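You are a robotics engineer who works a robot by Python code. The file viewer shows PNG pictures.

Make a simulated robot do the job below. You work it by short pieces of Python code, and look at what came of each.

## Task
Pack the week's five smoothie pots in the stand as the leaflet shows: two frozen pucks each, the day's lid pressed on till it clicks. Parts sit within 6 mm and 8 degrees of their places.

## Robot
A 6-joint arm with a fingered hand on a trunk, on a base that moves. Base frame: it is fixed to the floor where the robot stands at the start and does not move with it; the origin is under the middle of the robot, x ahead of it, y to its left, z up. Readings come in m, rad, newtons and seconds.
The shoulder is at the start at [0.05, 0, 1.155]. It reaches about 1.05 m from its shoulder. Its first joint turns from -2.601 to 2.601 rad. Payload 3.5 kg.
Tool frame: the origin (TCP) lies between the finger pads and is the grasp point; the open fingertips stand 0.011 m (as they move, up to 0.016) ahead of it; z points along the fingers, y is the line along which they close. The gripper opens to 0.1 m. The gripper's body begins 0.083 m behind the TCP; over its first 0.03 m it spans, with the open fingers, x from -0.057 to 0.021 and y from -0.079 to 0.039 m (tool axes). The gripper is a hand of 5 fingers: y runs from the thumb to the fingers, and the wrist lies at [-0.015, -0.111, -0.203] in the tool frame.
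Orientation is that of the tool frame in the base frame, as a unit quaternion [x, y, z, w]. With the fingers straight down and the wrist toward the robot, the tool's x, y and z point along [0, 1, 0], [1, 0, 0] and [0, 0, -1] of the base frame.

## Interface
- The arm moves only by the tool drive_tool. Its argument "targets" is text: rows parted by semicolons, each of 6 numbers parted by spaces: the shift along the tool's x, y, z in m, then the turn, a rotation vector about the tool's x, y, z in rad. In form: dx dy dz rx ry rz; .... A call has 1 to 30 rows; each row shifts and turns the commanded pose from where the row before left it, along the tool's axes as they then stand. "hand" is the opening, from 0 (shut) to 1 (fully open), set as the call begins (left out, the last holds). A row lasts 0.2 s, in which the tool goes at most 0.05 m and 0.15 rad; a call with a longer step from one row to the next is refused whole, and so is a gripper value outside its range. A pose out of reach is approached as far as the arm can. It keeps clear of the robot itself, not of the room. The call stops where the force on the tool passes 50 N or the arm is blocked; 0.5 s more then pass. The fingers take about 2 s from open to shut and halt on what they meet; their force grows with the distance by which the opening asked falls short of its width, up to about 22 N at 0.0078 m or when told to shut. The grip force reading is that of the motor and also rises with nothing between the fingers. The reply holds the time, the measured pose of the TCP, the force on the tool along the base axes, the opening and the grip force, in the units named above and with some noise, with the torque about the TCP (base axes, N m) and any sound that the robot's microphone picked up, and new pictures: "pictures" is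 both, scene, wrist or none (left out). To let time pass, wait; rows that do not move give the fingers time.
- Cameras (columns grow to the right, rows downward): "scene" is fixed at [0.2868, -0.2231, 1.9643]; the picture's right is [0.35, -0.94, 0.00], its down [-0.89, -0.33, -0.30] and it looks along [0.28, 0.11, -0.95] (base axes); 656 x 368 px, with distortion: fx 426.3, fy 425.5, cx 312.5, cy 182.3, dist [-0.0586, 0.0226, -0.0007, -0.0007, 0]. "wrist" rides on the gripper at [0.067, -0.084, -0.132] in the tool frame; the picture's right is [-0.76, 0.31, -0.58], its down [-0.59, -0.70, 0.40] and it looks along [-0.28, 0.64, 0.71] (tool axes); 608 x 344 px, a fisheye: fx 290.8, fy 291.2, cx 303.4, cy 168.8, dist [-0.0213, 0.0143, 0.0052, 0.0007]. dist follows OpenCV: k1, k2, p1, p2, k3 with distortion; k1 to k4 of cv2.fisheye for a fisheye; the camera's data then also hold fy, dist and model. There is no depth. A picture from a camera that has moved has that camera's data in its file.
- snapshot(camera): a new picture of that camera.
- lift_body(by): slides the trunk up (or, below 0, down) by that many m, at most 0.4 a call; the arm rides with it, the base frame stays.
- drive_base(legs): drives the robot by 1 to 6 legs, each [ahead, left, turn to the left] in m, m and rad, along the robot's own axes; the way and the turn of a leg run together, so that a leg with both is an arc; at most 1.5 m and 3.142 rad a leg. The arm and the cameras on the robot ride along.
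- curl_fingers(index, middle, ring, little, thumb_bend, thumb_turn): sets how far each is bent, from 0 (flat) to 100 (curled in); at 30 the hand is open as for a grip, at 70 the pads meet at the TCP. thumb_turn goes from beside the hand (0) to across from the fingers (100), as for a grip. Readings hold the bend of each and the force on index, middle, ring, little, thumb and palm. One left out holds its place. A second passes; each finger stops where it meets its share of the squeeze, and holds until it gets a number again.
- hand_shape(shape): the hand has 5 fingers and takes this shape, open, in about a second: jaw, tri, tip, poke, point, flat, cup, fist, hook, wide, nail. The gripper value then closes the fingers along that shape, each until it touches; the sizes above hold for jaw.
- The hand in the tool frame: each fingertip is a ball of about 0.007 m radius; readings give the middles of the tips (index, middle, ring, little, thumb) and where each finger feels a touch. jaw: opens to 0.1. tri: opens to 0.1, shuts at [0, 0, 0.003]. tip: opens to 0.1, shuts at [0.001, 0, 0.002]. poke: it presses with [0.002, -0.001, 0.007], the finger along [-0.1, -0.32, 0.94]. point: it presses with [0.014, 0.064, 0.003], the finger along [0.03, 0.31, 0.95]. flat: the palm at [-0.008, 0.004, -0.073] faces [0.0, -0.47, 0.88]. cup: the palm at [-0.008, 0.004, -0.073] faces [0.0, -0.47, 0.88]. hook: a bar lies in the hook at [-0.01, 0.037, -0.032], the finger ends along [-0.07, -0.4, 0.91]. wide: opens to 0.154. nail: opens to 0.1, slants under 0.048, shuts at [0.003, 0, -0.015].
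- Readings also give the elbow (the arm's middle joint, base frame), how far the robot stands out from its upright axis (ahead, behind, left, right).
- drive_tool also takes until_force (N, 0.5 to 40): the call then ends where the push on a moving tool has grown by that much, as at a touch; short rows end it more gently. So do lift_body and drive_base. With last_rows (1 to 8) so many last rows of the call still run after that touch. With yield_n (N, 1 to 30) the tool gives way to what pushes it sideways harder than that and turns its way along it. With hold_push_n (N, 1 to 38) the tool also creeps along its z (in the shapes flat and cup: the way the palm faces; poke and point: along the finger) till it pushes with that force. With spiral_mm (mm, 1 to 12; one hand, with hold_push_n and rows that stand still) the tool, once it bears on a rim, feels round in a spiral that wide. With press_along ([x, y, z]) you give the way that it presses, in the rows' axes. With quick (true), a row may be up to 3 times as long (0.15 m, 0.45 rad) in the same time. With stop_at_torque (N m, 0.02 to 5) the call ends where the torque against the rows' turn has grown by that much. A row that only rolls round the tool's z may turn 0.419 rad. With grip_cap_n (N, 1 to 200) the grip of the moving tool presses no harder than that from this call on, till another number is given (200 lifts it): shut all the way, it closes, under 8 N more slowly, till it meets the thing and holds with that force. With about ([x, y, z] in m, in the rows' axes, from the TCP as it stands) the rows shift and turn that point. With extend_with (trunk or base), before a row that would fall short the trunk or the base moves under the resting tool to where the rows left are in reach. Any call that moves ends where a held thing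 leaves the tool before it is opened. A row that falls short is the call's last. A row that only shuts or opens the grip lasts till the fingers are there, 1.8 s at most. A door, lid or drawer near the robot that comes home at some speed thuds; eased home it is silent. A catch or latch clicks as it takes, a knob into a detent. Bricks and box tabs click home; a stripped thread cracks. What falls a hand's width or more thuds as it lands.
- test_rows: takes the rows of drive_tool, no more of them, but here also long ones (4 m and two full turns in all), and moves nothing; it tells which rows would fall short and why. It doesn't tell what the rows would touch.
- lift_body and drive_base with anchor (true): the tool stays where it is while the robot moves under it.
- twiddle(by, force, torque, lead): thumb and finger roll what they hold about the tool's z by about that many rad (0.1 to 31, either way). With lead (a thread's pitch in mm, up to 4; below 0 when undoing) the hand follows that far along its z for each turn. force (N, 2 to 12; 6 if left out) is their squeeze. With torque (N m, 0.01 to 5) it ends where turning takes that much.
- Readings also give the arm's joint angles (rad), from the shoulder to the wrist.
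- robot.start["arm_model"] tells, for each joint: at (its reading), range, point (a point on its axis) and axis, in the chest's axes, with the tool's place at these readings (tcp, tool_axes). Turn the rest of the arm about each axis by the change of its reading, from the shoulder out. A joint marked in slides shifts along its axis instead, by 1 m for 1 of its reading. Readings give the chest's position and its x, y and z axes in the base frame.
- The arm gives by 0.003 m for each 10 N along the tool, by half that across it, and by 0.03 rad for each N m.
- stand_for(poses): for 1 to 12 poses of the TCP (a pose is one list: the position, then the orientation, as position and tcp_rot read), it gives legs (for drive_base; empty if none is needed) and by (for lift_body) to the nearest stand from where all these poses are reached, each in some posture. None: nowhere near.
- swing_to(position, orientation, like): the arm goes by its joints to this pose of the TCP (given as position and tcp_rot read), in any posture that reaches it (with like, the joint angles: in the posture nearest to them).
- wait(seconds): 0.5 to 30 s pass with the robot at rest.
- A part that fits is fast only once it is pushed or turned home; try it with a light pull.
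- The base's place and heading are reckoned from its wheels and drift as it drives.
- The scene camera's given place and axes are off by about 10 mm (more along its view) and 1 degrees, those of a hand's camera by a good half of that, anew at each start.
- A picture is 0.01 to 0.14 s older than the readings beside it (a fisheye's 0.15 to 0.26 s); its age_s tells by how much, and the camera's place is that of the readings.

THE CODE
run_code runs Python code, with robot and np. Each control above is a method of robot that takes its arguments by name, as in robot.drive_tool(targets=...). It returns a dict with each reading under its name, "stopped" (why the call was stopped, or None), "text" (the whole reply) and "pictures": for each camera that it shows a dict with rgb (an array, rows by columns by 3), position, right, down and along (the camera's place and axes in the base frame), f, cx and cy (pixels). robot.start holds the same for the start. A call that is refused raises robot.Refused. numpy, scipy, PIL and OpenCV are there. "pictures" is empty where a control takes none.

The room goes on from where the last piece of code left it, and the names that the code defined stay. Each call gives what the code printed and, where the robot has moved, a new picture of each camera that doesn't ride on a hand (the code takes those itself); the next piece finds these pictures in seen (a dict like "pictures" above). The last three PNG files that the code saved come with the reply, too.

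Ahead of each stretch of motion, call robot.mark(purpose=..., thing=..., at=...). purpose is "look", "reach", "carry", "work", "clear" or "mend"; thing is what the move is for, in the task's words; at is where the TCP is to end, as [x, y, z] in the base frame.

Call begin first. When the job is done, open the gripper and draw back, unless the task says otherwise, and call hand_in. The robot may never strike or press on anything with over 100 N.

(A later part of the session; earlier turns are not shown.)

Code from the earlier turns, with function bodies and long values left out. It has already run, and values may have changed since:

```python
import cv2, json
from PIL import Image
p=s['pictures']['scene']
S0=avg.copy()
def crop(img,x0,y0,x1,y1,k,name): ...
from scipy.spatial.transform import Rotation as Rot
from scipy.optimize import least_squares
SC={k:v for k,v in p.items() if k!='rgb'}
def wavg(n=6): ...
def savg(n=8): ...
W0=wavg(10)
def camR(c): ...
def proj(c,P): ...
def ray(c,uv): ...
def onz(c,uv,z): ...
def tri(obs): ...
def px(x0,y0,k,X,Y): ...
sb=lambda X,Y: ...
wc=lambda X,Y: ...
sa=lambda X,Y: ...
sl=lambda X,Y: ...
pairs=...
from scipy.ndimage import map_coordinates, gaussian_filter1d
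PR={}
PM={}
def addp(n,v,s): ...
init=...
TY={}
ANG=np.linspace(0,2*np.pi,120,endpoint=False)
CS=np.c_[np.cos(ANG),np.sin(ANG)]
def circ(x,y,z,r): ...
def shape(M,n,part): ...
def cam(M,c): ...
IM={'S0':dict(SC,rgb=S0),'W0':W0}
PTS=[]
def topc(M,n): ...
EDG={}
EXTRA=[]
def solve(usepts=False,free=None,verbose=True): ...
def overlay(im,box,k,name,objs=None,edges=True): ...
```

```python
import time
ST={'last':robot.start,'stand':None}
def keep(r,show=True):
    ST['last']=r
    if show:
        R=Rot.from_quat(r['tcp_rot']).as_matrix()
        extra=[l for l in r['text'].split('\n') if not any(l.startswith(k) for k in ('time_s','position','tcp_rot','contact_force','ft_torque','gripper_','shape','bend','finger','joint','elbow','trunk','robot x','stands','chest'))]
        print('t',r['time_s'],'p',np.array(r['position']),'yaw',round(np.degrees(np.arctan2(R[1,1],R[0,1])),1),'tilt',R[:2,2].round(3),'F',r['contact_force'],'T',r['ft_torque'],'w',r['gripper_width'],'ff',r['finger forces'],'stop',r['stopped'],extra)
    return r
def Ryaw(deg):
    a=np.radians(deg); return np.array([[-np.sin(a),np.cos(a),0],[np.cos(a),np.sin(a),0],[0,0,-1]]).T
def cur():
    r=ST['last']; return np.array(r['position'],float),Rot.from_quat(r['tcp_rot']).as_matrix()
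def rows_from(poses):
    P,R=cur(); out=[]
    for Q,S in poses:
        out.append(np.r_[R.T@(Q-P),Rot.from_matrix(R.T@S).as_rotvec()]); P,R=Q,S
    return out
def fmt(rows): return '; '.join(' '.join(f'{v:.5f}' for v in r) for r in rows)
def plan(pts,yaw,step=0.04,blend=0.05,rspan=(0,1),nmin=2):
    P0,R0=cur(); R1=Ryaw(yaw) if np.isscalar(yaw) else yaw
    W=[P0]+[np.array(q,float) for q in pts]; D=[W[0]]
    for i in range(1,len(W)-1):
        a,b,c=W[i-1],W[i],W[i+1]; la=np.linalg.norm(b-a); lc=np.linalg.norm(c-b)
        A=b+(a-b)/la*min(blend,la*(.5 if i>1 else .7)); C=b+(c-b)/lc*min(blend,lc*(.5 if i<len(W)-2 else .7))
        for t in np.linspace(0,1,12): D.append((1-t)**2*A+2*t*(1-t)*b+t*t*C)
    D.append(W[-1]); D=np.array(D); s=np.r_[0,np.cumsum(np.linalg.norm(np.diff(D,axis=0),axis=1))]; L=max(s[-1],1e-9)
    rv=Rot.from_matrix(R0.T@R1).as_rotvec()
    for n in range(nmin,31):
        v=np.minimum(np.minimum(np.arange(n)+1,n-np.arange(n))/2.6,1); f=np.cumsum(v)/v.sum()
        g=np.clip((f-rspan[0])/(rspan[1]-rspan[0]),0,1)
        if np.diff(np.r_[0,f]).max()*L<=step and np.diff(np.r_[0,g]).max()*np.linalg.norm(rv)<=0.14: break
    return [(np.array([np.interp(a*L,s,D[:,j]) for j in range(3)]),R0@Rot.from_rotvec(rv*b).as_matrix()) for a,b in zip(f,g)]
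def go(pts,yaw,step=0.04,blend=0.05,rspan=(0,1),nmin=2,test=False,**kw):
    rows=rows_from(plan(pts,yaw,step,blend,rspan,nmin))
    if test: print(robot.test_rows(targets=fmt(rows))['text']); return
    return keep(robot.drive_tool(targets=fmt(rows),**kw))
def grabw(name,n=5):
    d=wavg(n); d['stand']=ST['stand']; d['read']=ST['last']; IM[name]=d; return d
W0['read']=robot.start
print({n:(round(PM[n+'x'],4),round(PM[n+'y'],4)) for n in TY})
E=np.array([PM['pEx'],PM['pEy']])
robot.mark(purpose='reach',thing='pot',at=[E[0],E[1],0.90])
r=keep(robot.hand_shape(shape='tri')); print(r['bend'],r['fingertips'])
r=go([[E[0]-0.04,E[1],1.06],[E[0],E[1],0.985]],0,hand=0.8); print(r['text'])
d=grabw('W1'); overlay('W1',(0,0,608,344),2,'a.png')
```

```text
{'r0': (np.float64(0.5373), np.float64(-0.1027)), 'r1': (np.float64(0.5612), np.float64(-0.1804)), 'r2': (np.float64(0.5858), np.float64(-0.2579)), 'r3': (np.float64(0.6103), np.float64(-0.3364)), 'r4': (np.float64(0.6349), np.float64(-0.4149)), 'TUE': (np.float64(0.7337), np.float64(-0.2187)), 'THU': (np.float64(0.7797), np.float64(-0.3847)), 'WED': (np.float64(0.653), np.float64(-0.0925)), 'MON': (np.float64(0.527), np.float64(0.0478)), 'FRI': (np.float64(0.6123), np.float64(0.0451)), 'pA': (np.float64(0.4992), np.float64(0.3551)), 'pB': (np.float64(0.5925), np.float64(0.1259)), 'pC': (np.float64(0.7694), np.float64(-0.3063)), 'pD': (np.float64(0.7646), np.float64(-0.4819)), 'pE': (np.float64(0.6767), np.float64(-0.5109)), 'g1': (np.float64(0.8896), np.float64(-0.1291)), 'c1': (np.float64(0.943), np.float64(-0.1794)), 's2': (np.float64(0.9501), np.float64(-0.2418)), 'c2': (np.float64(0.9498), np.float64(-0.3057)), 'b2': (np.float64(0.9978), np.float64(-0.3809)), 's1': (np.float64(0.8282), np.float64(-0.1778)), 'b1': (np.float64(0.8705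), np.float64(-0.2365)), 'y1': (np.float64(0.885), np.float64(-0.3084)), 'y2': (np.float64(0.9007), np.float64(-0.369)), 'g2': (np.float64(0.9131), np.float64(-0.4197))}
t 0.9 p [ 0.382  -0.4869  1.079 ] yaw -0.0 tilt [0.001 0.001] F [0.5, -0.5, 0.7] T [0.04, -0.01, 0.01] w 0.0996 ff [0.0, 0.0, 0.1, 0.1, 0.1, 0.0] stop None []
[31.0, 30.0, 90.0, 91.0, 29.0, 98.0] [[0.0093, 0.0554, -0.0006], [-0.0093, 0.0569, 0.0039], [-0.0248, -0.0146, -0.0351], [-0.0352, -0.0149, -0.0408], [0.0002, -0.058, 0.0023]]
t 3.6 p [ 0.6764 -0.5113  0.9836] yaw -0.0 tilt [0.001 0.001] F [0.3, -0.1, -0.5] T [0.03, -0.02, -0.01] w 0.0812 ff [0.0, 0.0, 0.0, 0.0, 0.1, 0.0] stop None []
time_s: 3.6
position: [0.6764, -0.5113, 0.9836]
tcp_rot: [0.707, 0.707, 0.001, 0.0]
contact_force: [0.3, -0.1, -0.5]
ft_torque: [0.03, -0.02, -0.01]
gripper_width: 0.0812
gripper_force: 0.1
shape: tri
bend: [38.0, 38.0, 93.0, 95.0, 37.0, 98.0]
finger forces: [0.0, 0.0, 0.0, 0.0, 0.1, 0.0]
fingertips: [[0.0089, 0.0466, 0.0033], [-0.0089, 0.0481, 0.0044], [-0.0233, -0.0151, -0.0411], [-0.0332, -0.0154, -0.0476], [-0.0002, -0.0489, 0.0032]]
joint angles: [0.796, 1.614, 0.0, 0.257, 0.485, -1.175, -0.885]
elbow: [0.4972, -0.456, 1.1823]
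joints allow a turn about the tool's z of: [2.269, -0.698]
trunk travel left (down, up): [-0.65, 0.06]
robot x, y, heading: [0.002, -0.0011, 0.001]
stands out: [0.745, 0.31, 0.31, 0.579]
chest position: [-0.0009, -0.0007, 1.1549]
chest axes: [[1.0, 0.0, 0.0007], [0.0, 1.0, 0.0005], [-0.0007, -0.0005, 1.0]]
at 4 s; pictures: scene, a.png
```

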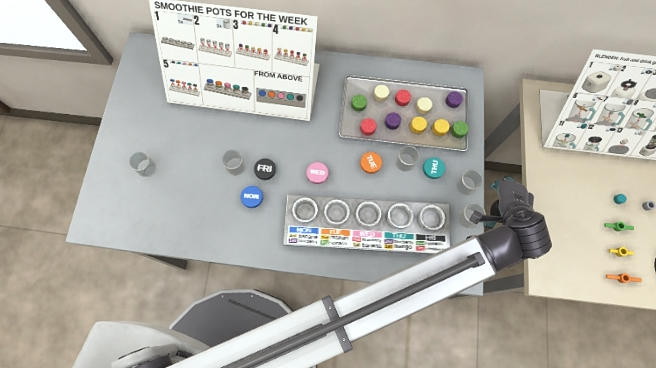

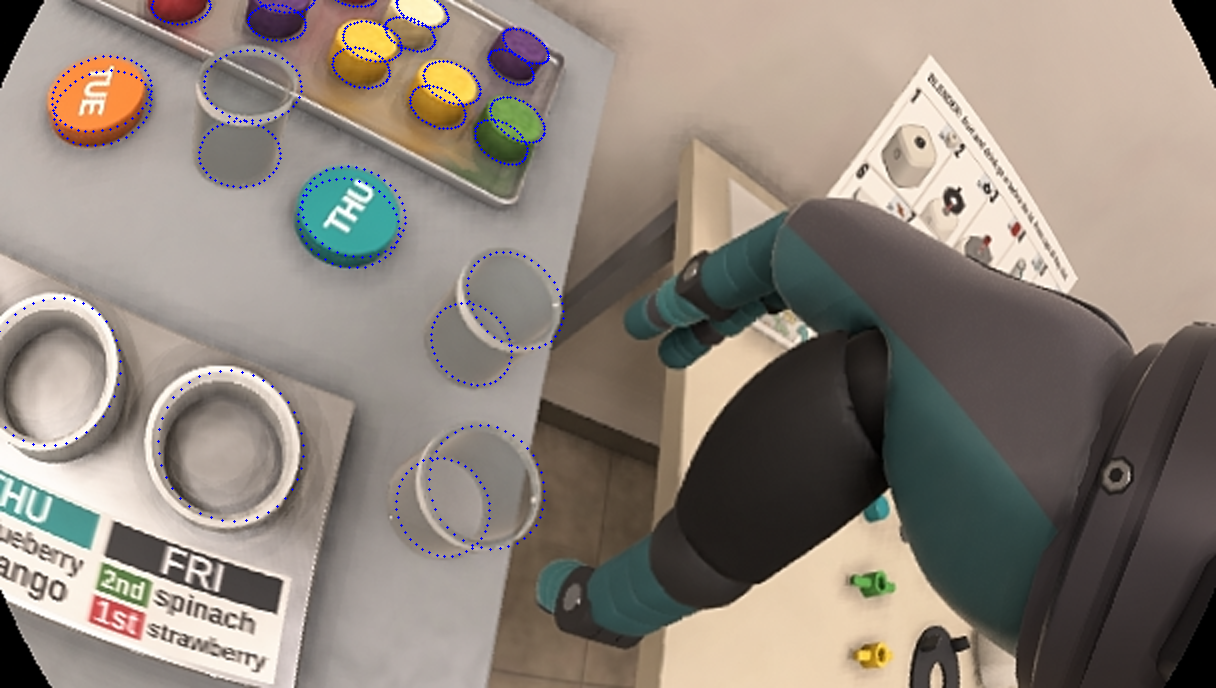

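```python
crop(IM['W1']['rgb'],60,110,300,300,6,'a.png')
crop(IM['W1']['rgb'],10,0,300,140,5,'b.png')
crop(IM['W1']['rgb'],255,125,385,330,6,'c.png')
```

```text
at 4 s; pictures: a.png, b.png, c.png
```

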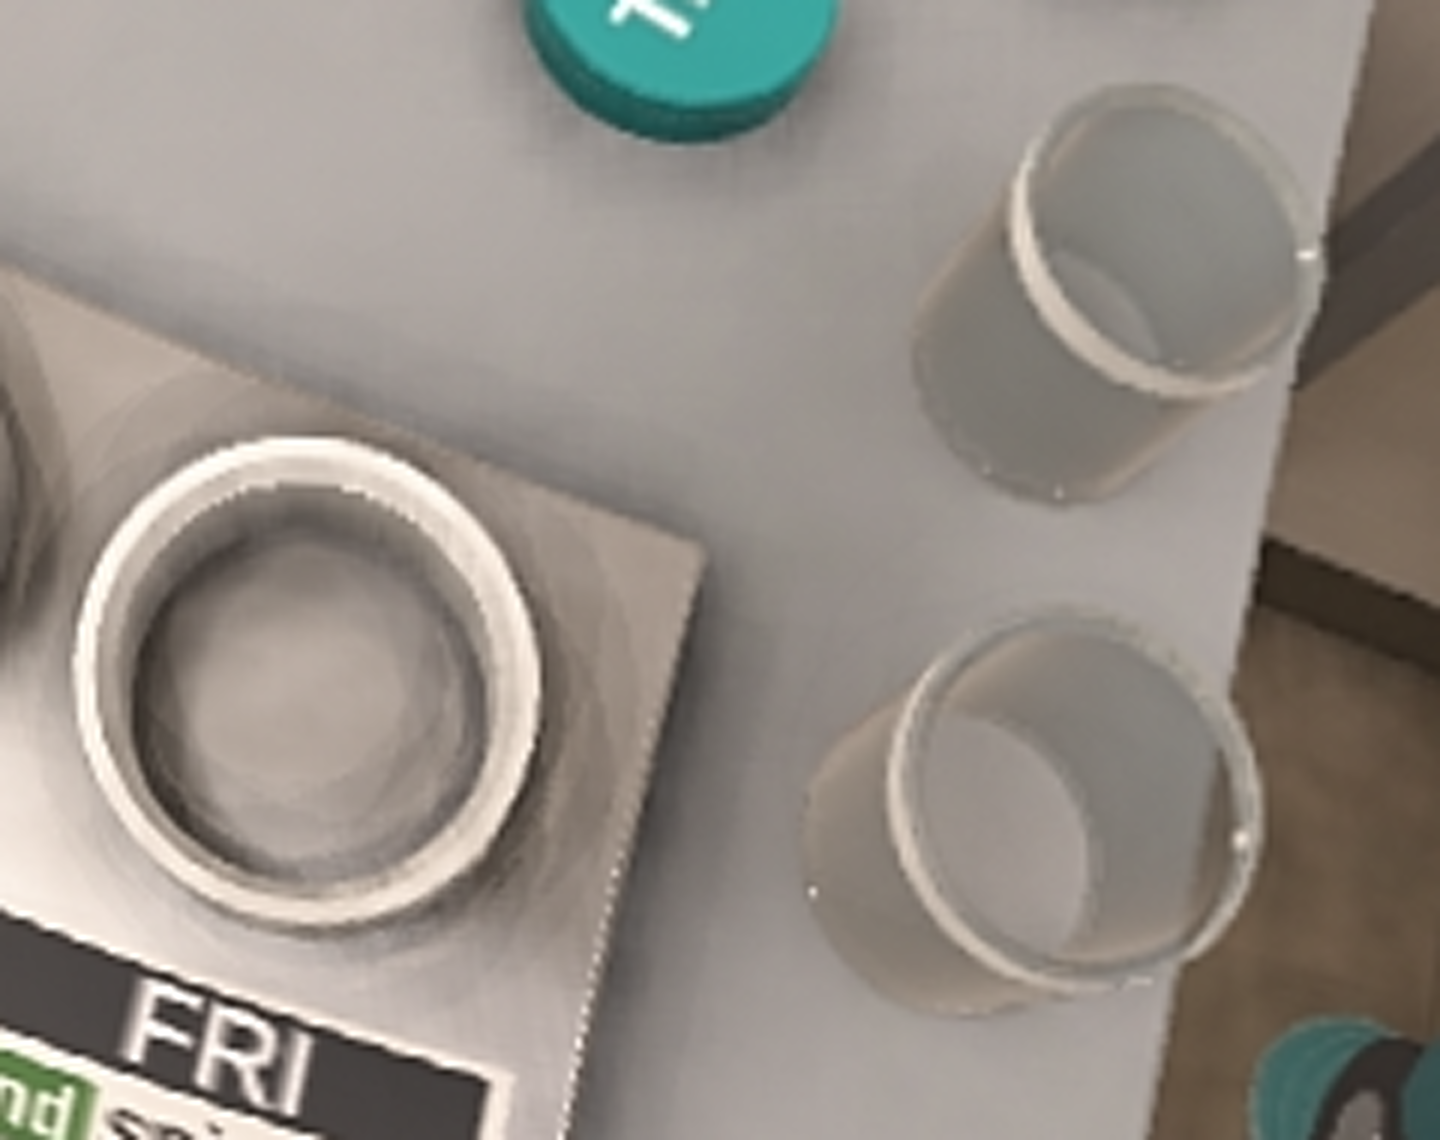

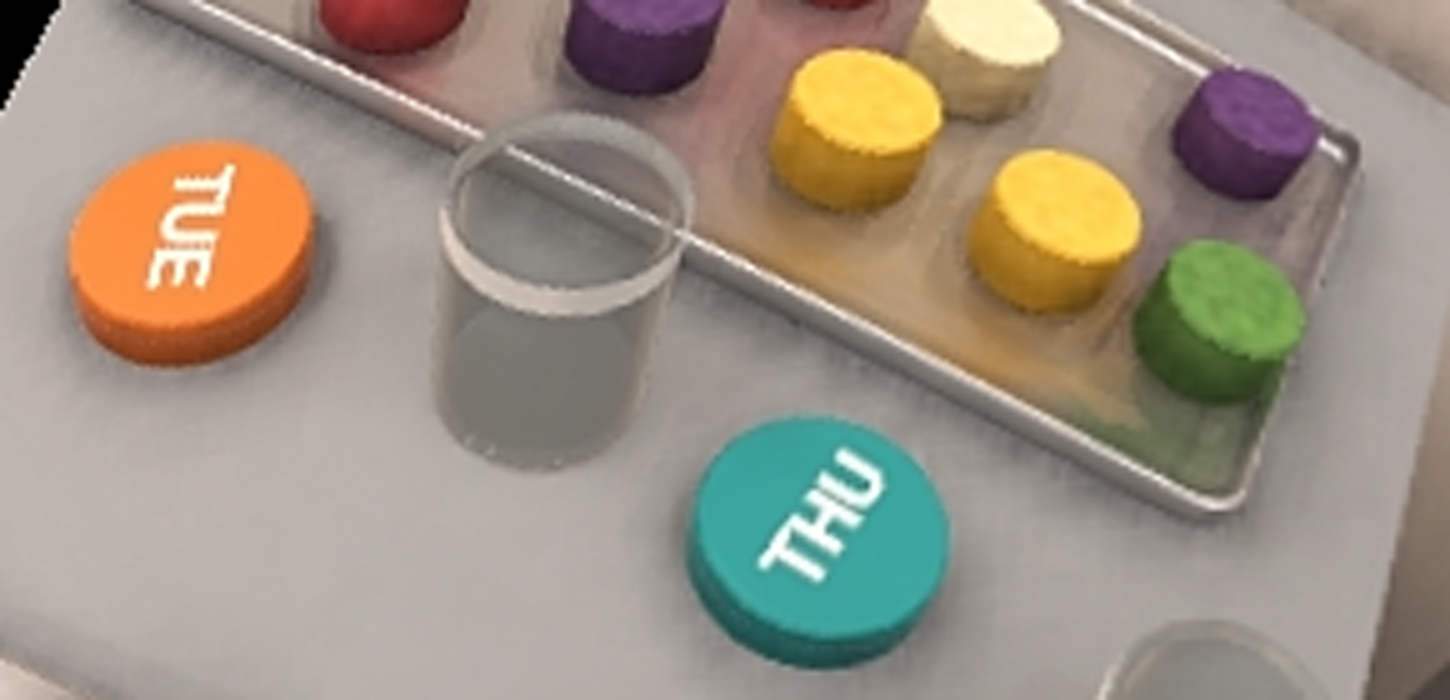

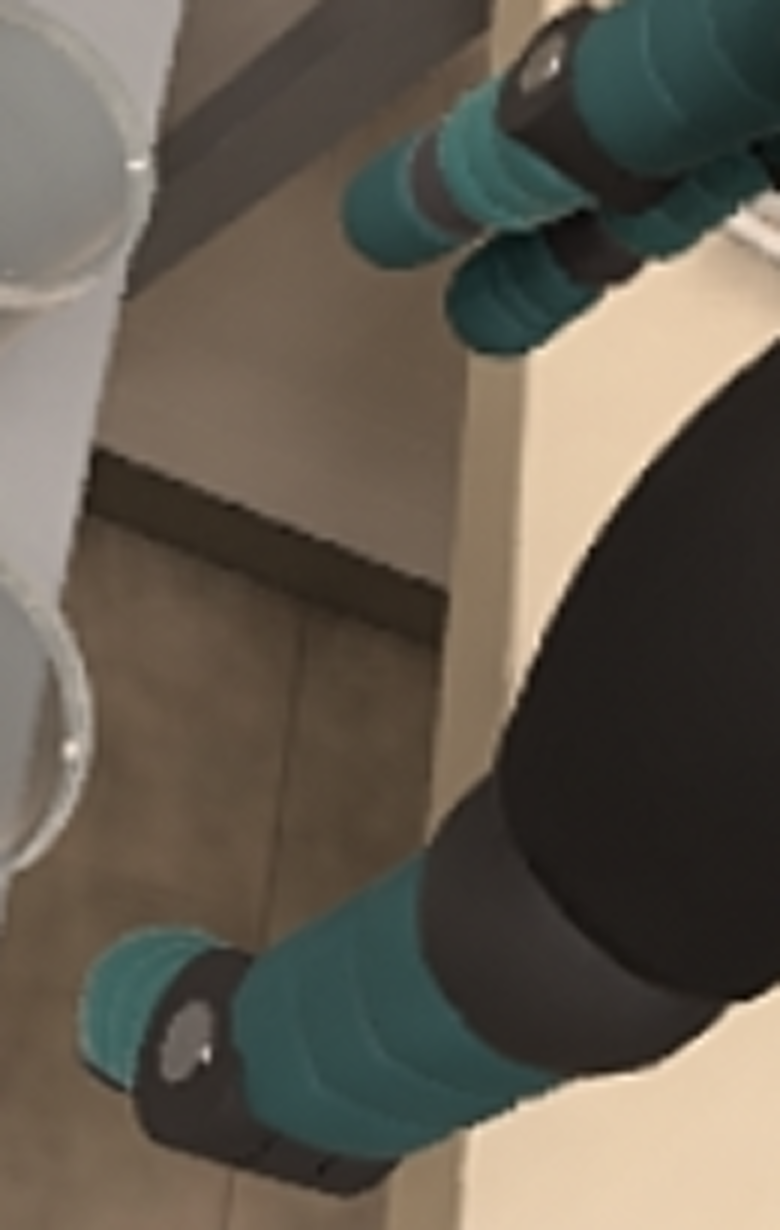

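```python
addp('bandH',.005,.002); addp('sbias',0,.3); addp('sbiasr',0,.5); addp('wbias',0,.2)
PR['ringR']=(.033,.01); PM['ringR']=.033; PM['potR']=.0272
def shape(M,n,part):
    t=TY[n]; x,y,z=M[n+'x'],M[n+'y'],M['zt']+ZO(M,n)
    if t=='ring': return circ(x,y,z+M['ringH'],M['ringR'])
    if t=='lid': return np.r_[circ(x,y,z+M['lidH'],M['lidR']),circ(x,y,z,M['lidR'])]
    if t=='puck': return np.r_[circ(x,y,z+M['puckH'],M['puckR']),circ(x,y,z,M['puckR'])]
    if t=='pot':
        if part=='rim': return np.r_[circ(x,y,z+M['potH'],M['potR']),circ(x,y,z+M['potH']-M['bandH'],M['potR'])]
        return circ(x,y,z,M['potRb'])
ZF={}
def ZO(M,n):
    if n in ZF: return ZF[n](M)
    return M['trayH'] if TY[n]=='puck' else 0
def inpoly(P,q):
    h=cv2.convexHull(P.astype(np.float32)); return np.array([cv2.pointPolygonTest(h,(float(a),float(b)),True) for a,b in q])
def handmask(c):
    # coarse mask of hand and black corners in wrist pictures
    m=np.zeros((344,608),np.uint8)
    cv2.fillPoly(m,[np.array([(385,95),(608,95),(608,344),(255,344),(255,275),(325,255),(335,200),(305,175),(305,145)])],1)
    yy,xx=np.mgrid[:344,:608]; m[np.hypot(xx-303.4,yy-168.8)>300]=1
    return m
def extract(im,objs,rng=3.0,mask=None,others=None,N=48):
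    c=IM[im]; C=cam(PM,c); rgb=c['rgb'].astype(np.float32); H,Wd=rgb.shape[:2]
    lab=cv2.cvtColor(np.clip(rgb/255,0,1),cv2.COLOR_RGB2Lab)
    if mask is None: mask=c.get('mask',handmask(c) if c['model']=='fisheye' else np.zeros((H,Wd),np.uint8))
    c['mask']=mask
    others=others or objs
    def full(m): return np.r_[shape(PM,m,'rim'),shape(PM,m,'bot')] if TY[m]=='pot' else shape(PM,m,'a')
    dist={m:np.linalg.norm(full(m).mean(0)-C['position']) for m in others}; hull={m:proj(C,full(m)) for m in others}
    for n in objs:
        for part in (['rim','bot'] if TY[n]=='pot' else ['a']):
            if part=='bot' and n in ZF: continue
            EDG.pop((im,n,part),None)
            P=proj(C,shape(PM,n,part)); a=np.linspace(0,2*np.pi,N,endpoint=False); nn=np.c_[np.cos(a),np.sin(a)]
            q=P[(nn@P.T).argmax(1)]
            ok=(q[:,0]>4)&(q[:,0]<Wd-5)&(q[:,1]>4)&(q[:,1]<H-5)
            if ok.sum()<6: continue
            ok[ok]=mask[q[ok,1].round().astype(int),q[ok,0].round().astype(int)]==0
            if part=='bot':
                dv=P.mean(0)-proj(C,shape(PM,n,'rim')).mean(0); ok&=nn@dv/np.linalg.norm(dv)>0.15
            for m in others:
                if m==n or (TY[m]=='ring' and TY[n]=='pot' and n in ZF): continue
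                if dist[m]<dist[n] or TY[m]==TY[n] or TY[n]=='ring' and TY[m]=='pot': ok&=inpoly(hull[m],q)<-2
            t=np.arange(-rng-1,rng+1.01,.25); out=[];on=[]
            for qq,v in zip(q[ok],nn[ok]):
                tg=np.array([-v[1],v[0]]); pr=0
                for o in (-.7,0,.7):
                    X=qq+t[:,None]*v+o*tg; pr=pr+np.stack([map_coordinates(lab[:,:,j],[X[:,1],X[:,0]],order=1,mode='nearest') for j in range(3)],1)/3
                g=gaussian_filter1d(pr,2,axis=0,order=1,mode='nearest')*4
                if TY[n]=='ring': sc=-g[:,0]; thr=2
                elif TY[n]=='pot': sc=abs(g[:,0]); thr=1.0
                elif n.startswith('FRI'): sc=g[:,0]; thr=3
                else: sc=np.sqrt(g[:,1]**2+g[:,2]**2+(0.5*g[:,0])**2); thr=3
                i=4+np.argmax((sc*np.exp(-t**2/(2*(rng*.9)**2)))[4:-4])
                while 1<i<len(t)-2 and max(sc[i-1],sc[i+1])>sc[i]: i+=1 if sc[i+1]>sc[i-1] else -1
                if i<4 or i>len(t)-5 or sc[i]<thr: continue
                den=sc[i-1]-2*sc[i]+sc[i+1]; off=0.5*(sc[i-1]-sc[i+1])/den if den<0 else 0
                out.append(qq+(t[i]+off*.25)*v); on.append(v)
            if len(out)>=6: EDG[(im,n,part)]=(np.array(out),np.array(on))
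def solve(usepts=False,free=None,verbose=True,ims=None):
    names=[n for n in PM if free is None or n in free]
    fs=set(names); glob=any(n[:-1] not in TY for n in names)
    keys=[k for k in EDG if (ims is None or k[0] in ims) and (glob or k[1]+'x' in fs)]
    def res(x):
        M=dict(PM); M.update(zip(names,x)); C={k:cam(M,c) for k,c in IM.items()}
        r=[np.array([(M[n]-PR[n][0])/PR[n][1] for n in names])]
        if usepts:
            for im,n,uv in PTS: r.append((proj(C[im],topc(M,n))[0]-uv)/0.7)
        sh={}
        for k in keys:
            im,n,part=k; q,nn=EDG[k]
            if (n,part) not in sh: sh[n,part]=shape(M,n,part)
            b=M['wbias'] if im[0]=='W' else (M['sbiasr'] if TY[n] in('ring','pot') else M['sbias'])
            P=proj(C[im],sh[n,part]); e=((nn@P.T).max(1)+b-(nn*q).sum(1))/(0.35 if TY[n]!='pot' else 0.5)
            e=np.sign(e)*np.sqrt(2*np.log1p(e*e/2))
            r.append(e*min(1,np.sqrt(10/len(e))))
        if glob:
            for f in EXTRA: r.append(np.atleast_1d(f(M,C)))
        return np.concatenate(r)
    s=least_squares(res,[PM[n] for n in names],x_scale='jac',max_nfev=12,ftol=1e-4)
    PM.update(zip(names,map(float,s.x))); SD=dict(zip(names,np.sqrt(np.diag(np.linalg.inv(s.jac.T@s.jac)))))
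    if verbose:
        print('cost',round(s.cost,1),len(s.fun),' '.join(f'{n}={PM[n]*1000:.1f}({SD[n]*1000:.1f})' for n in names if not(n[:-1] in TY)))
    return SD
def toolpt(c,t):
    r=c['read']; return np.array(r['position'])+Rot.from_quat(r['tcp_rot']).apply(t)
def tipobs(im,i,uv,s):
    def f(M,C):
        c=dict(IM[im]); c['stand']=None
        return (proj(cam(M,c),toolpt(c,c['read']['fingertips'][i]))[0]-uv)/s
    return f
EXTRA[:]=[tipobs('W0',0,px(250,110,5,397,212),1.5),tipobs('W0',1,px(250,110,5,467,289),1.5),tipobs('W0',2,px(250,110,5,563,340),1.5),
 tipobs('W1',0,px(255,125,6,399,212),1.5),tipobs('W1',1,px(255,125,6,502,301),1.5),tipobs('W1',4,px(255,125,6,159,1007),3)]
print([f(PM,None) for f in EXTRA])
PTS+= [('W1','r4',px(60,110,6,308,680)),('W1','pE',px(60,110,6,1080,792)),('W1','pD',px(60,110,6,1170,232)),('W1','TUE',px(10,0,5,193,233)),('W1','THU',px(10,0,5,823,525)),('W1','pC',px(10,0,5,567,200)),('W1','g2',px(10,0,5,1236,300)),('W1','y1',px(10,0,5,865,100)),('W1','y2',px(10,0,5,1070,208))]
t0=time.time()
solve(True,free=[n for n in PM if n not in('ringR','potR','potRb','lidR','puckR')])
allo=list(TY)
for rng in (2.5,1.5):
    for im in ('S0','W0','W1'): extract(im,allo,rng if im!='S0' else 1.3)
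    solve()
print(time.time()-t0,[f(PM,None) for f in EXTRA])
overlay('W1',(0,0,300,300),4,'a.png'); overlay('S0',(275,70,495,240),6,'b.png')
```

```text
[array([-7.3968, -1.4813]), array([-7.2166, -2.1919]), array([-6.1845, -0.815 ]), array([-8.2016, -1.9971]), array([-7.3662, -2.4098]), array([-4.3376, -0.1423])]
cost 12.5 182 sp0=-0.8(5.2) sr0=0.7(4.7) wp0=-5.1(0.8) wr0=-0.2(2.2) sp1=-1.4(5.3) sr1=-13.3(4.9) wp1=0.8(0.6) wr1=-4.4(3.1) sp2=18.1(5.6) sr2=-9.6(5.2) wp2=-3.2(2.4) wr2=-4.4(4.4) zt=848.1(5.5) ringH=36.4(5.1) lidH=11.0(5.1) puckH=23.8(5.2) potH=54.3(5.1) trayH=2.0(1.0) bandH=5.0(2.0) sbias=0.0(300.0) sbiasr=0.0(500.0) wbias=0.0(200.0)
cost 151.5 2698 sp0=2.1(3.4) sr0=2.2(2.6) wp0=-4.3(0.5) wr0=-1.5(0.6) sp1=-0.1(3.3) sr1=-16.4(3.0) wp1=0.5(0.5) wr1=-8.5(0.9) sp2=18.3(2.8) sr2=-7.8(1.8) wp2=-3.6(2.4) wr2=-2.6(1.5) zt=848.9(1.8) ringR=32.0(0.1) ringH=36.7(0.5) lidR=29.0(0.2) lidH=13.2(0.5) puckR=20.5(0.2) puckH=23.2(0.4) potR=25.7(0.2) potH=58.0(0.6) potRb=24.9(0.2) trayH=4.0(0.5) bandH=7.6(0.7) sbias=-13.8(58.5) sbiasr=74.9(58.4) wbias=6.4(74.2)
cost 117.1 2712 sp0=1.8(3.4) sr0=2.3(2.6) wp0=-4.3(0.5) wr0=-1.3(0.5) sp1=-0.2(3.3) sr1=-16.0(3.0) wp1=0.6(0.5) wr1=-8.4(0.9) sp2=18.9(2.8) sr2=-7.5(1.8) wp2=-3.6(2.4) wr2=-2.1(1.5) zt=849.3(1.8) ringR=32.0(0.1) ringH=36.4(0.5) lidR=28.9(0.2) lidH=13.1(0.5) puckR=20.5(0.2) puckH=22.8(0.4) potR=25.4(0.2) potH=58.3(0.5) potRb=24.9(0.2) trayH=4.0(0.4) bandH=8.3(0.6) sbias=-11.1(57.7) sbiasr=101.0(57.7) wbias=66.8(72.2)
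31.15031599998474 [array([-0.0171,  0.3249]), array([-0.1958, -0.4986]), array([0.5519, 0.8137]), array([-0.7075, -0.2293]), array([-0.2063, -0.7349]), array([0.1842, 0.4873])]
at 4 s; pictures: a.png, b.png
```

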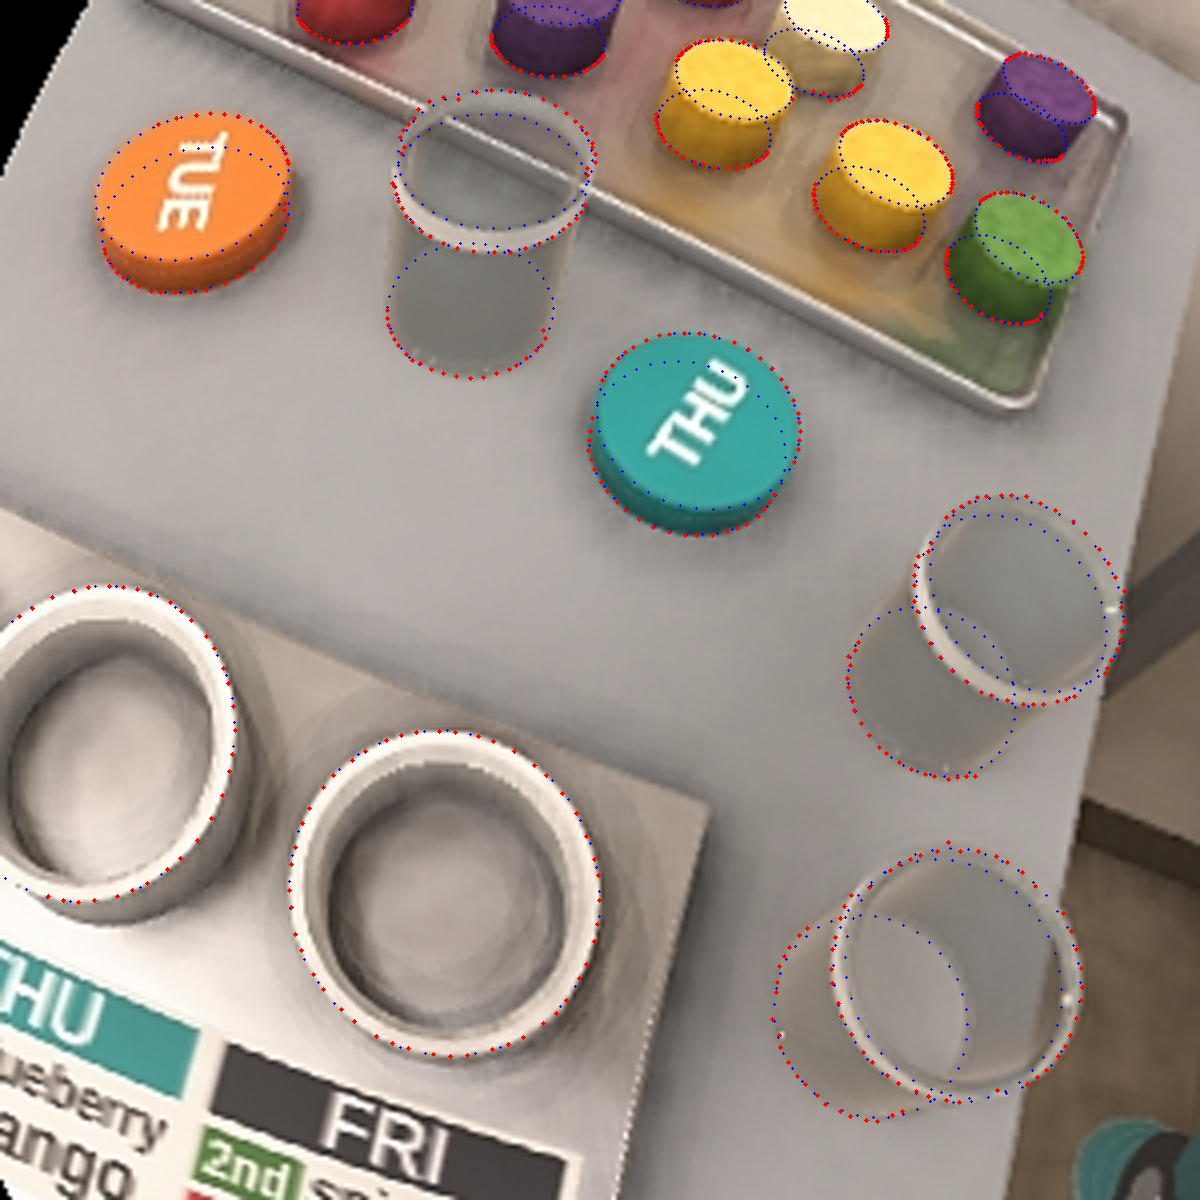

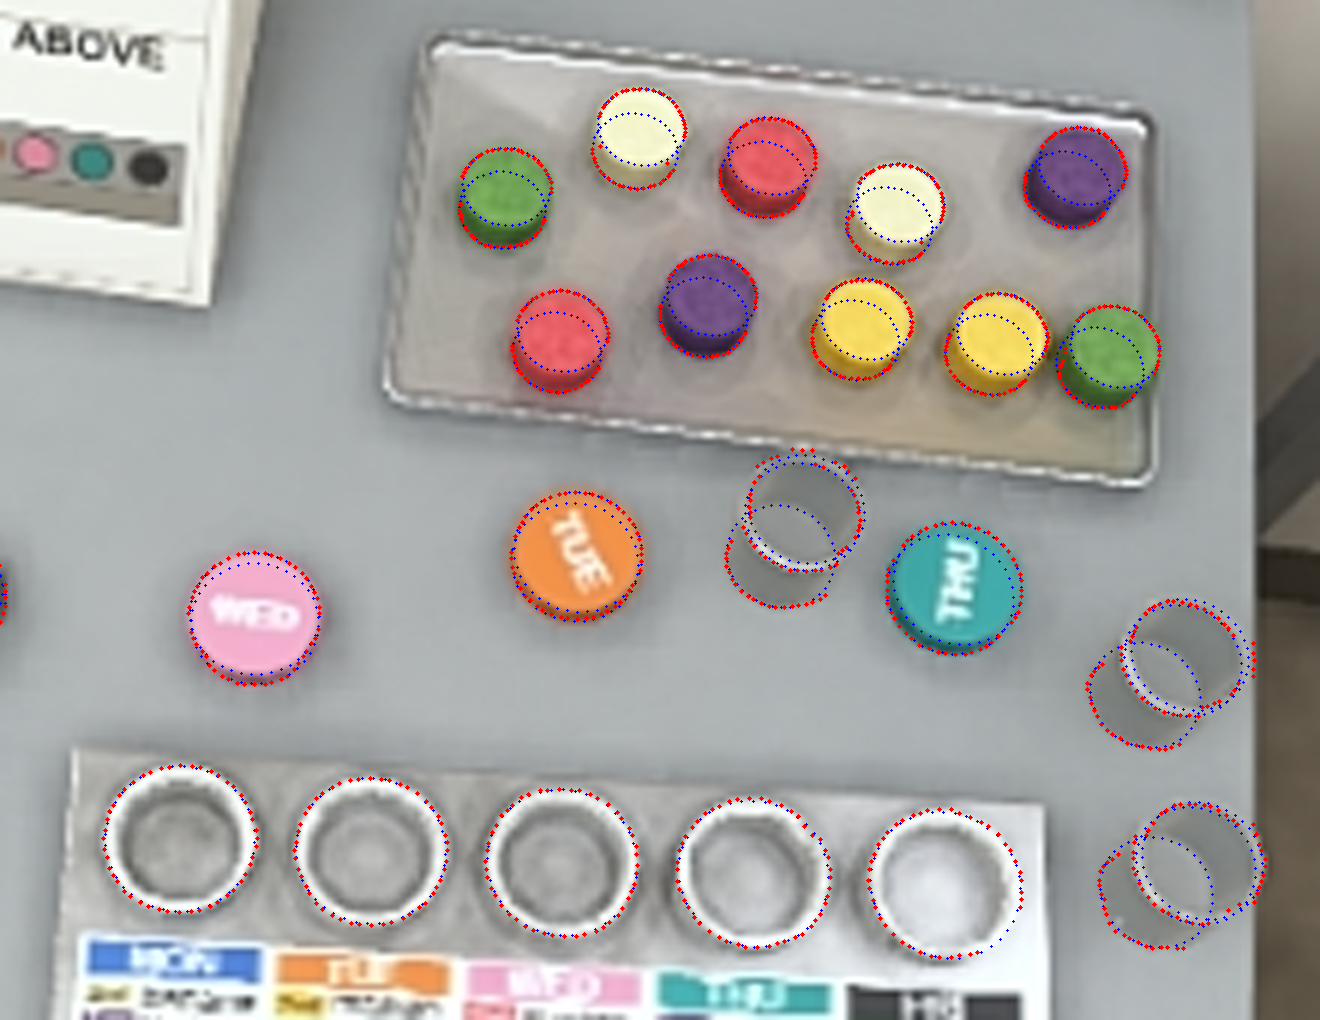

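```python
def xy(n): return np.array([PM[n+'x'],PM[n+'y']])
def P3(n,z): return np.r_[xy(n),z]
print({n:xy(n).round(4).tolist() for n in TY})
robot.mark(purpose='reach',thing='pot',at=P3('pE',0.900).tolist())
go([P3('pE',0.94),P3('pE',0.900)],0,step=0.025,hand=0.72)
r=keep(robot.drive_tool(targets='0 0 0 0 0 0',hand=0,grip_cap_n=9)); print(r['fingertips'],r['gripper_force'])
d=grabw('W2'); overlay('W2',(100,60,420,344),4,'a.png')
```

```text
{'r0': [0.5312, -0.0933], 'r1': [0.5555, -0.1713], 'r2': [0.58, -0.249], 'r3': [0.6043, -0.327], 'r4': [0.629, -0.4049], 'TUE': [0.7254, -0.2095], 'THU': [0.772, -0.3746], 'WED': [0.6452, -0.0836], 'MON': [0.5195, 0.0556], 'FRI': [0.6044, 0.0535], 'pA': [0.4913, 0.3629], 'pB': [0.5846, 0.1329], 'pC': [0.7619, -0.2968], 'pD': [0.7572, -0.471], 'pE': [0.6705, -0.4994], 'g1': [0.8815, -0.1194], 'c1': [0.9346, -0.1686], 's2': [0.9419, -0.2309], 'c2': [0.9401, -0.2946], 'b2': [0.99, -0.3697], 's1': [0.8201, -0.1679], 'b1': [0.8622, -0.2266], 'y1': [0.8765, -0.2969], 'y2': [0.8921, -0.3578], 'g2': [0.9045, -0.4085]}
t 5.2 p [ 0.6699 -0.5011  0.9021] yaw -0.0 tilt [0.001 0.001] F [-0.3, 0.0, 0.3] T [0.01, 0.02, 0.02] w 0.0713 ff [0.1, 0.1, 0.0, 0.1, 0.1, 0.1] stop None []
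t 6.9 p [ 0.6699 -0.5011  0.9025] yaw -0.0 tilt [0.001 0.001] F [0.3, 0.2, 0.2] T [0.03, -0.01, 0.0] w 0.0458 ff [0.8, 0.0, 0.1, 0.0, 0.7, 0.1] stop None ['mean force: [-0.05, -0.09, 0.2]', 'touch: [[0.0076, 0.0227, 0.0034], -, -, -, [0.001, -0.0292, 0.0029]]']
[[0.0095, 0.0277, 0.0041], [-0.0085, 0.0295, 0.0037], [-0.0239, -0.0177, -0.0406], [-0.0332, -0.014, -0.0486], [0.0001, -0.0365, 0.0032]] 2.0
at 7 s; pictures: scene, a.png
```

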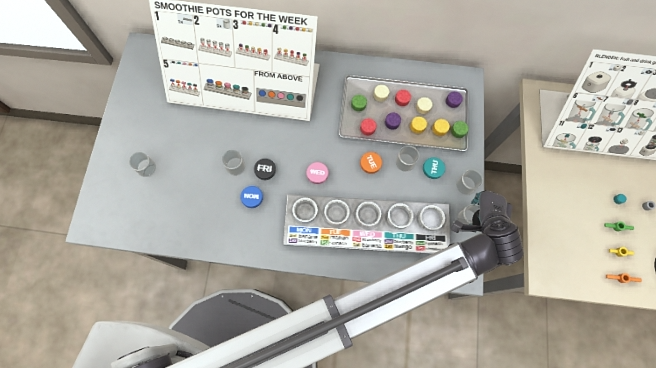

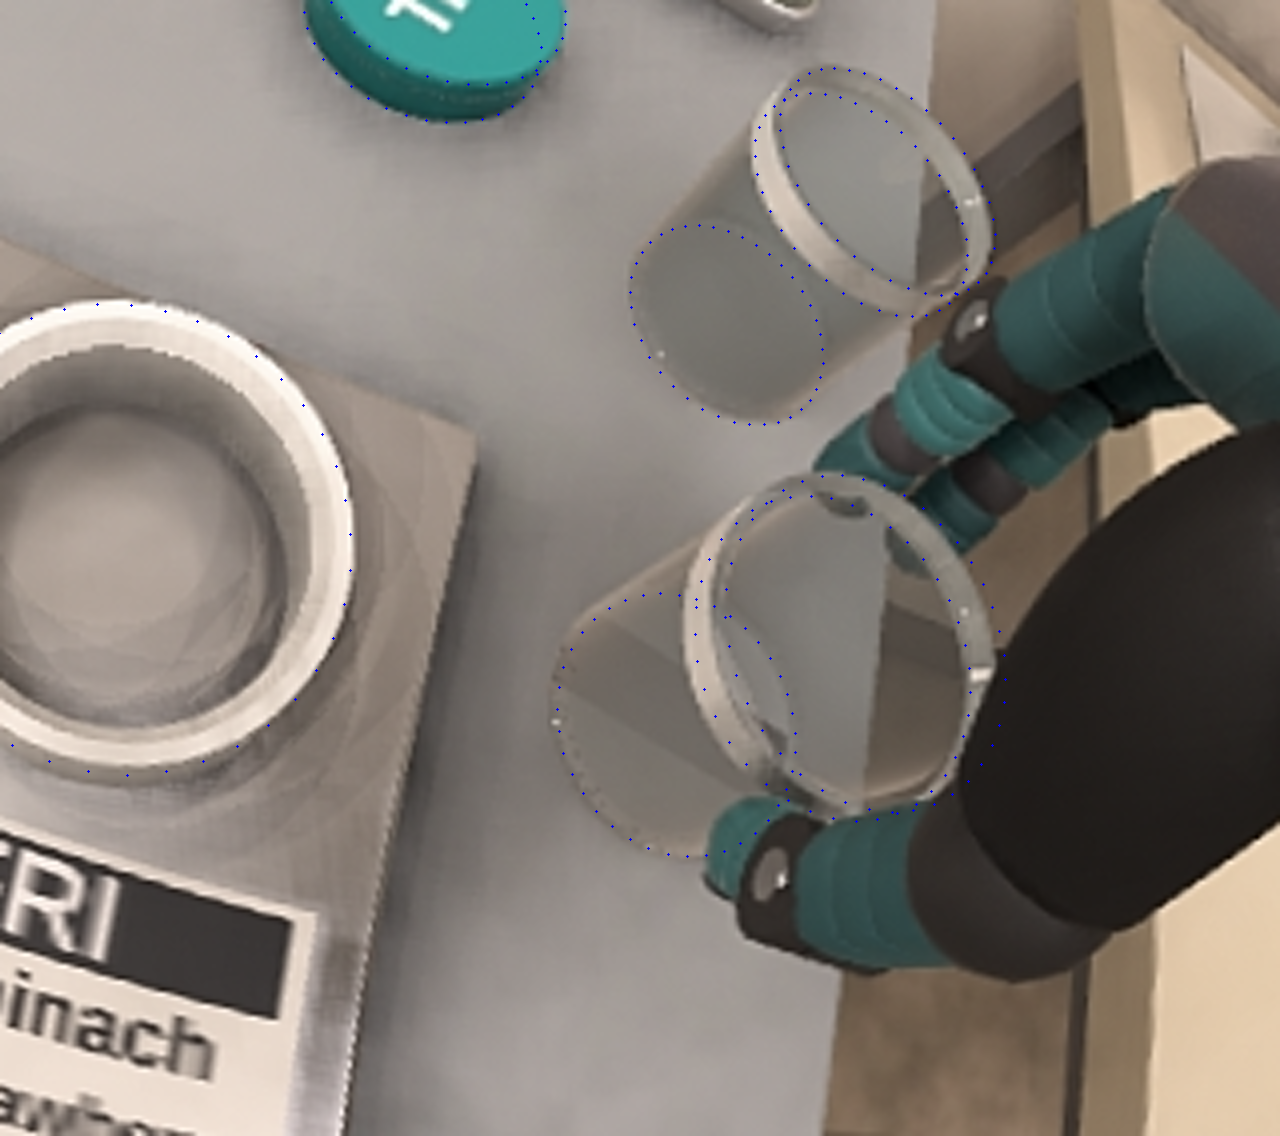

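```python
r=keep(robot.drive_tool(targets='0 0 0 0 0 0; 0 0 0 0 0 0')); print(r['fingertips'],r['gripper_force'],r['bend'])
d=grabw('W2'); overlay('W2',(100,60,420,344),4,'a.png')
```

```text
t 7.8 p [ 0.6699 -0.5011  0.9023] yaw -0.0 tilt [0.001 0.001] F [0.0, -0.9, -0.2] T [0.01, 0.03, 0.0] w 0.0439 ff [5.2, 4.3, 0.0, 0.0, 9.5, 0.1] stop None ['mean force: [-0.04, 0.3, 0.1]', 'touch: [[0.0075, 0.023, 0.004], [-0.0069, 0.0229, 0.004], -, -, [0.001, -0.0277, 0.0036]]']
[[0.0095, 0.0277, 0.0041], [-0.0098, 0.027, 0.0051], [-0.0233, -0.0189, -0.0476], [-0.0315, -0.0175, -0.0553], [0.0002, -0.0326, 0.0028]] 9.1 [53.0, 54.0, 98.0, 100.0, 52.0, 100.0]
at 8 s; pictures: scene, a.png
```

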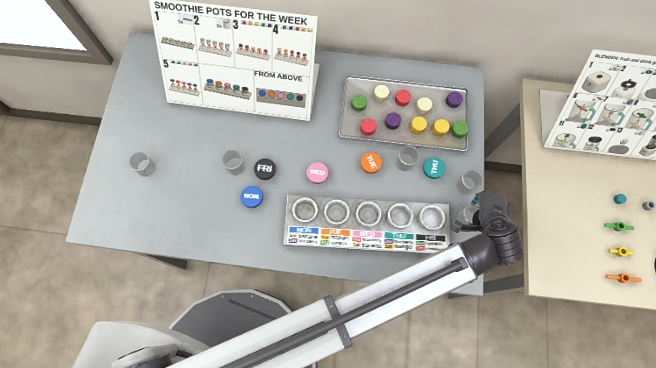

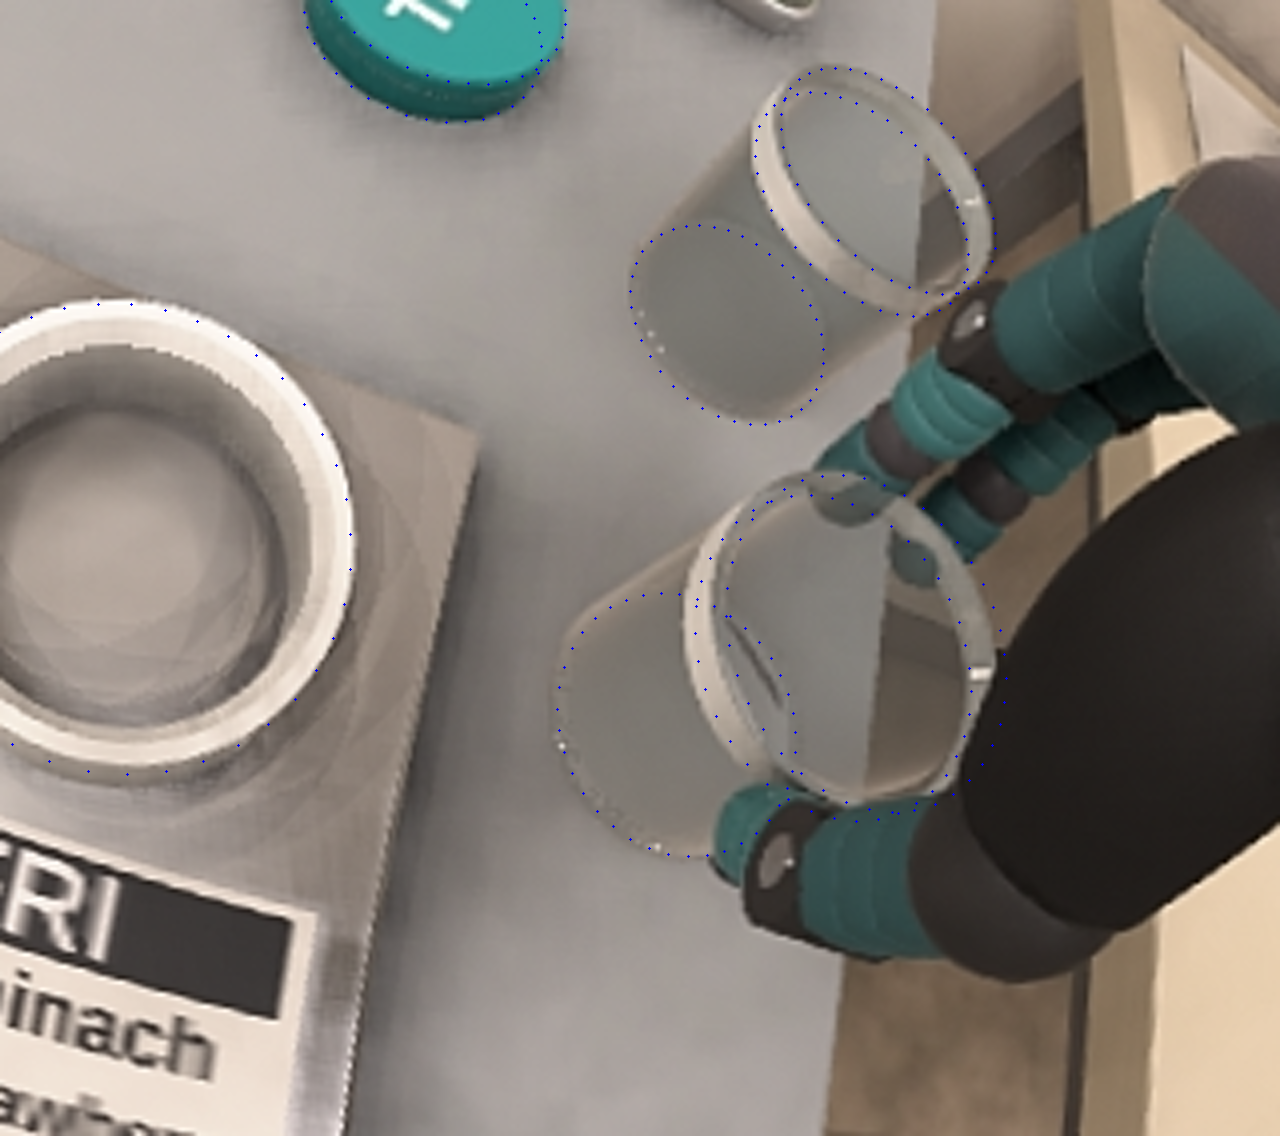

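```python
def automask(c,dil=2):
    rgb=c['rgb'].astype(np.float32); lab=cv2.cvtColor(np.clip(rgb/255,0,1),cv2.COLOR_RGB2Lab)
    reg=np.zeros((344,608),np.uint8); cv2.fillPoly(reg,[np.array([(385,95),(608,95),(608,344),(255,344),(260,240),(295,225),(285,165),(315,135)])],1)
    m=((lab[:,:,0]<33)|(lab[:,:,1]<-8))&(reg>0)
    m=m.astype(np.uint8)
    cv2.fillPoly(m,[np.array([(395,100),(608,100),(608,344),(290,320),(300,280),(345,262),(355,220),(390,170)])],1)
    m=cv2.morphologyEx(m,cv2.MORPH_CLOSE,np.ones((5,5),np.uint8))
    m=cv2.dilate(m,np.ones((2*dil+1,2*dil+1),np.uint8))
    yy,xx=np.mgrid[:344,:608]; m[np.hypot(xx-303.4,yy-168.8)>298]=1
    return m
live=[n for n in TY if n!='pE']
for rng in (2.5,1.5):
    extract('W2',live,rng,mask=automask(IM['W2']),others=list(TY)); solve()
print({n:xy(n).round(4).tolist() for n in ['r4','r3','pE','pD']})
robot.mark(purpose='carry',thing='pot',at=P3('r4',0.912).tolist())
p0=cur()[0]; tgt=P3('r4',0.955)+[0.0025,0,0]
r=go([[p0[0],p0[1],0.975],[tgt[0],tgt[1],0.975],tgt],0,step=0.025,blend=0.03); print(r['fingertips'])
d=grabw('W3'); overlay('W3',(100,60,420,344),4,'a.png',objs=live)
```

```text
cost 177.2 2993 sp0=2.5(3.3) sr0=0.8(2.6) wp0=-4.3(0.5) wr0=-0.6(0.3) sp1=-2.7(3.1) sr1=-16.9(2.8) wp1=0.7(0.5) wr1=-8.6(0.6) sp2=17.9(2.6) sr2=-6.2(1.4) wp2=-3.9(2.4) wr2=-0.8(0.9) zt=849.7(1.7) ringR=32.1(0.1) ringH=36.0(0.4) lidR=29.0(0.2) lidH=13.2(0.4) puckR=20.6(0.1) puckH=23.0(0.3) potR=25.6(0.2) potH=57.8(0.4) potRb=25.0(0.2) trayH=3.8(0.4) bandH=7.9(0.5) sbias=-26.2(49.5) sbiasr=58.0(52.3) wbias=40.7(61.0)
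cost 169.7 2984 sp0=2.4(3.3) sr0=0.8(2.6) wp0=-4.3(0.5) wr0=-0.6(0.3) sp1=-2.7(3.1) sr1=-16.8(2.8) wp1=0.7(0.5) wr1=-8.6(0.6) sp2=17.9(2.6) sr2=-6.3(1.4) wp2=-3.8(2.4) wr2=-0.9(0.9) zt=849.7(1.7) ringR=32.2(0.1) ringH=36.0(0.4) lidR=29.0(0.2) lidH=13.2(0.4) puckR=20.6(0.1) puckH=23.0(0.3) potR=25.6(0.2) potH=57.8(0.4) potRb=24.9(0.2) trayH=3.8(0.4) bandH=7.8(0.5) sbias=-32.5(49.5) sbiasr=47.6(52.1) wbias=29.1(60.8)
{'r4': [0.6294, -0.4047], 'r3': [0.6053, -0.3267], 'pE': [0.6705, -0.4992], 'pD': [0.7573, -0.4705]}
t 10.1 p [ 0.6324 -0.4025  0.9553] yaw -0.0 tilt [-0.003 -0.003] F [0.1, -0.3, 0.3] T [0.01, -0.01, 0.0] w 0.0435 ff [5.6, 4.3, 0.1, 0.1, 10.0, 0.1] stop None ['touch: [[0.0078, 0.0223, 0.0038], [-0.0069, 0.0226, 0.0044], -, -, [0.0003, -0.0278, 0.003]]']
[[0.0095, 0.0277, 0.0041], [-0.0098, 0.027, 0.0051], [-0.0226, -0.0189, -0.0551], [-0.0319, -0.0167, -0.063], [-0.0015, -0.033, 0.0026]]
at 10 s; pictures: scene, a.png
```

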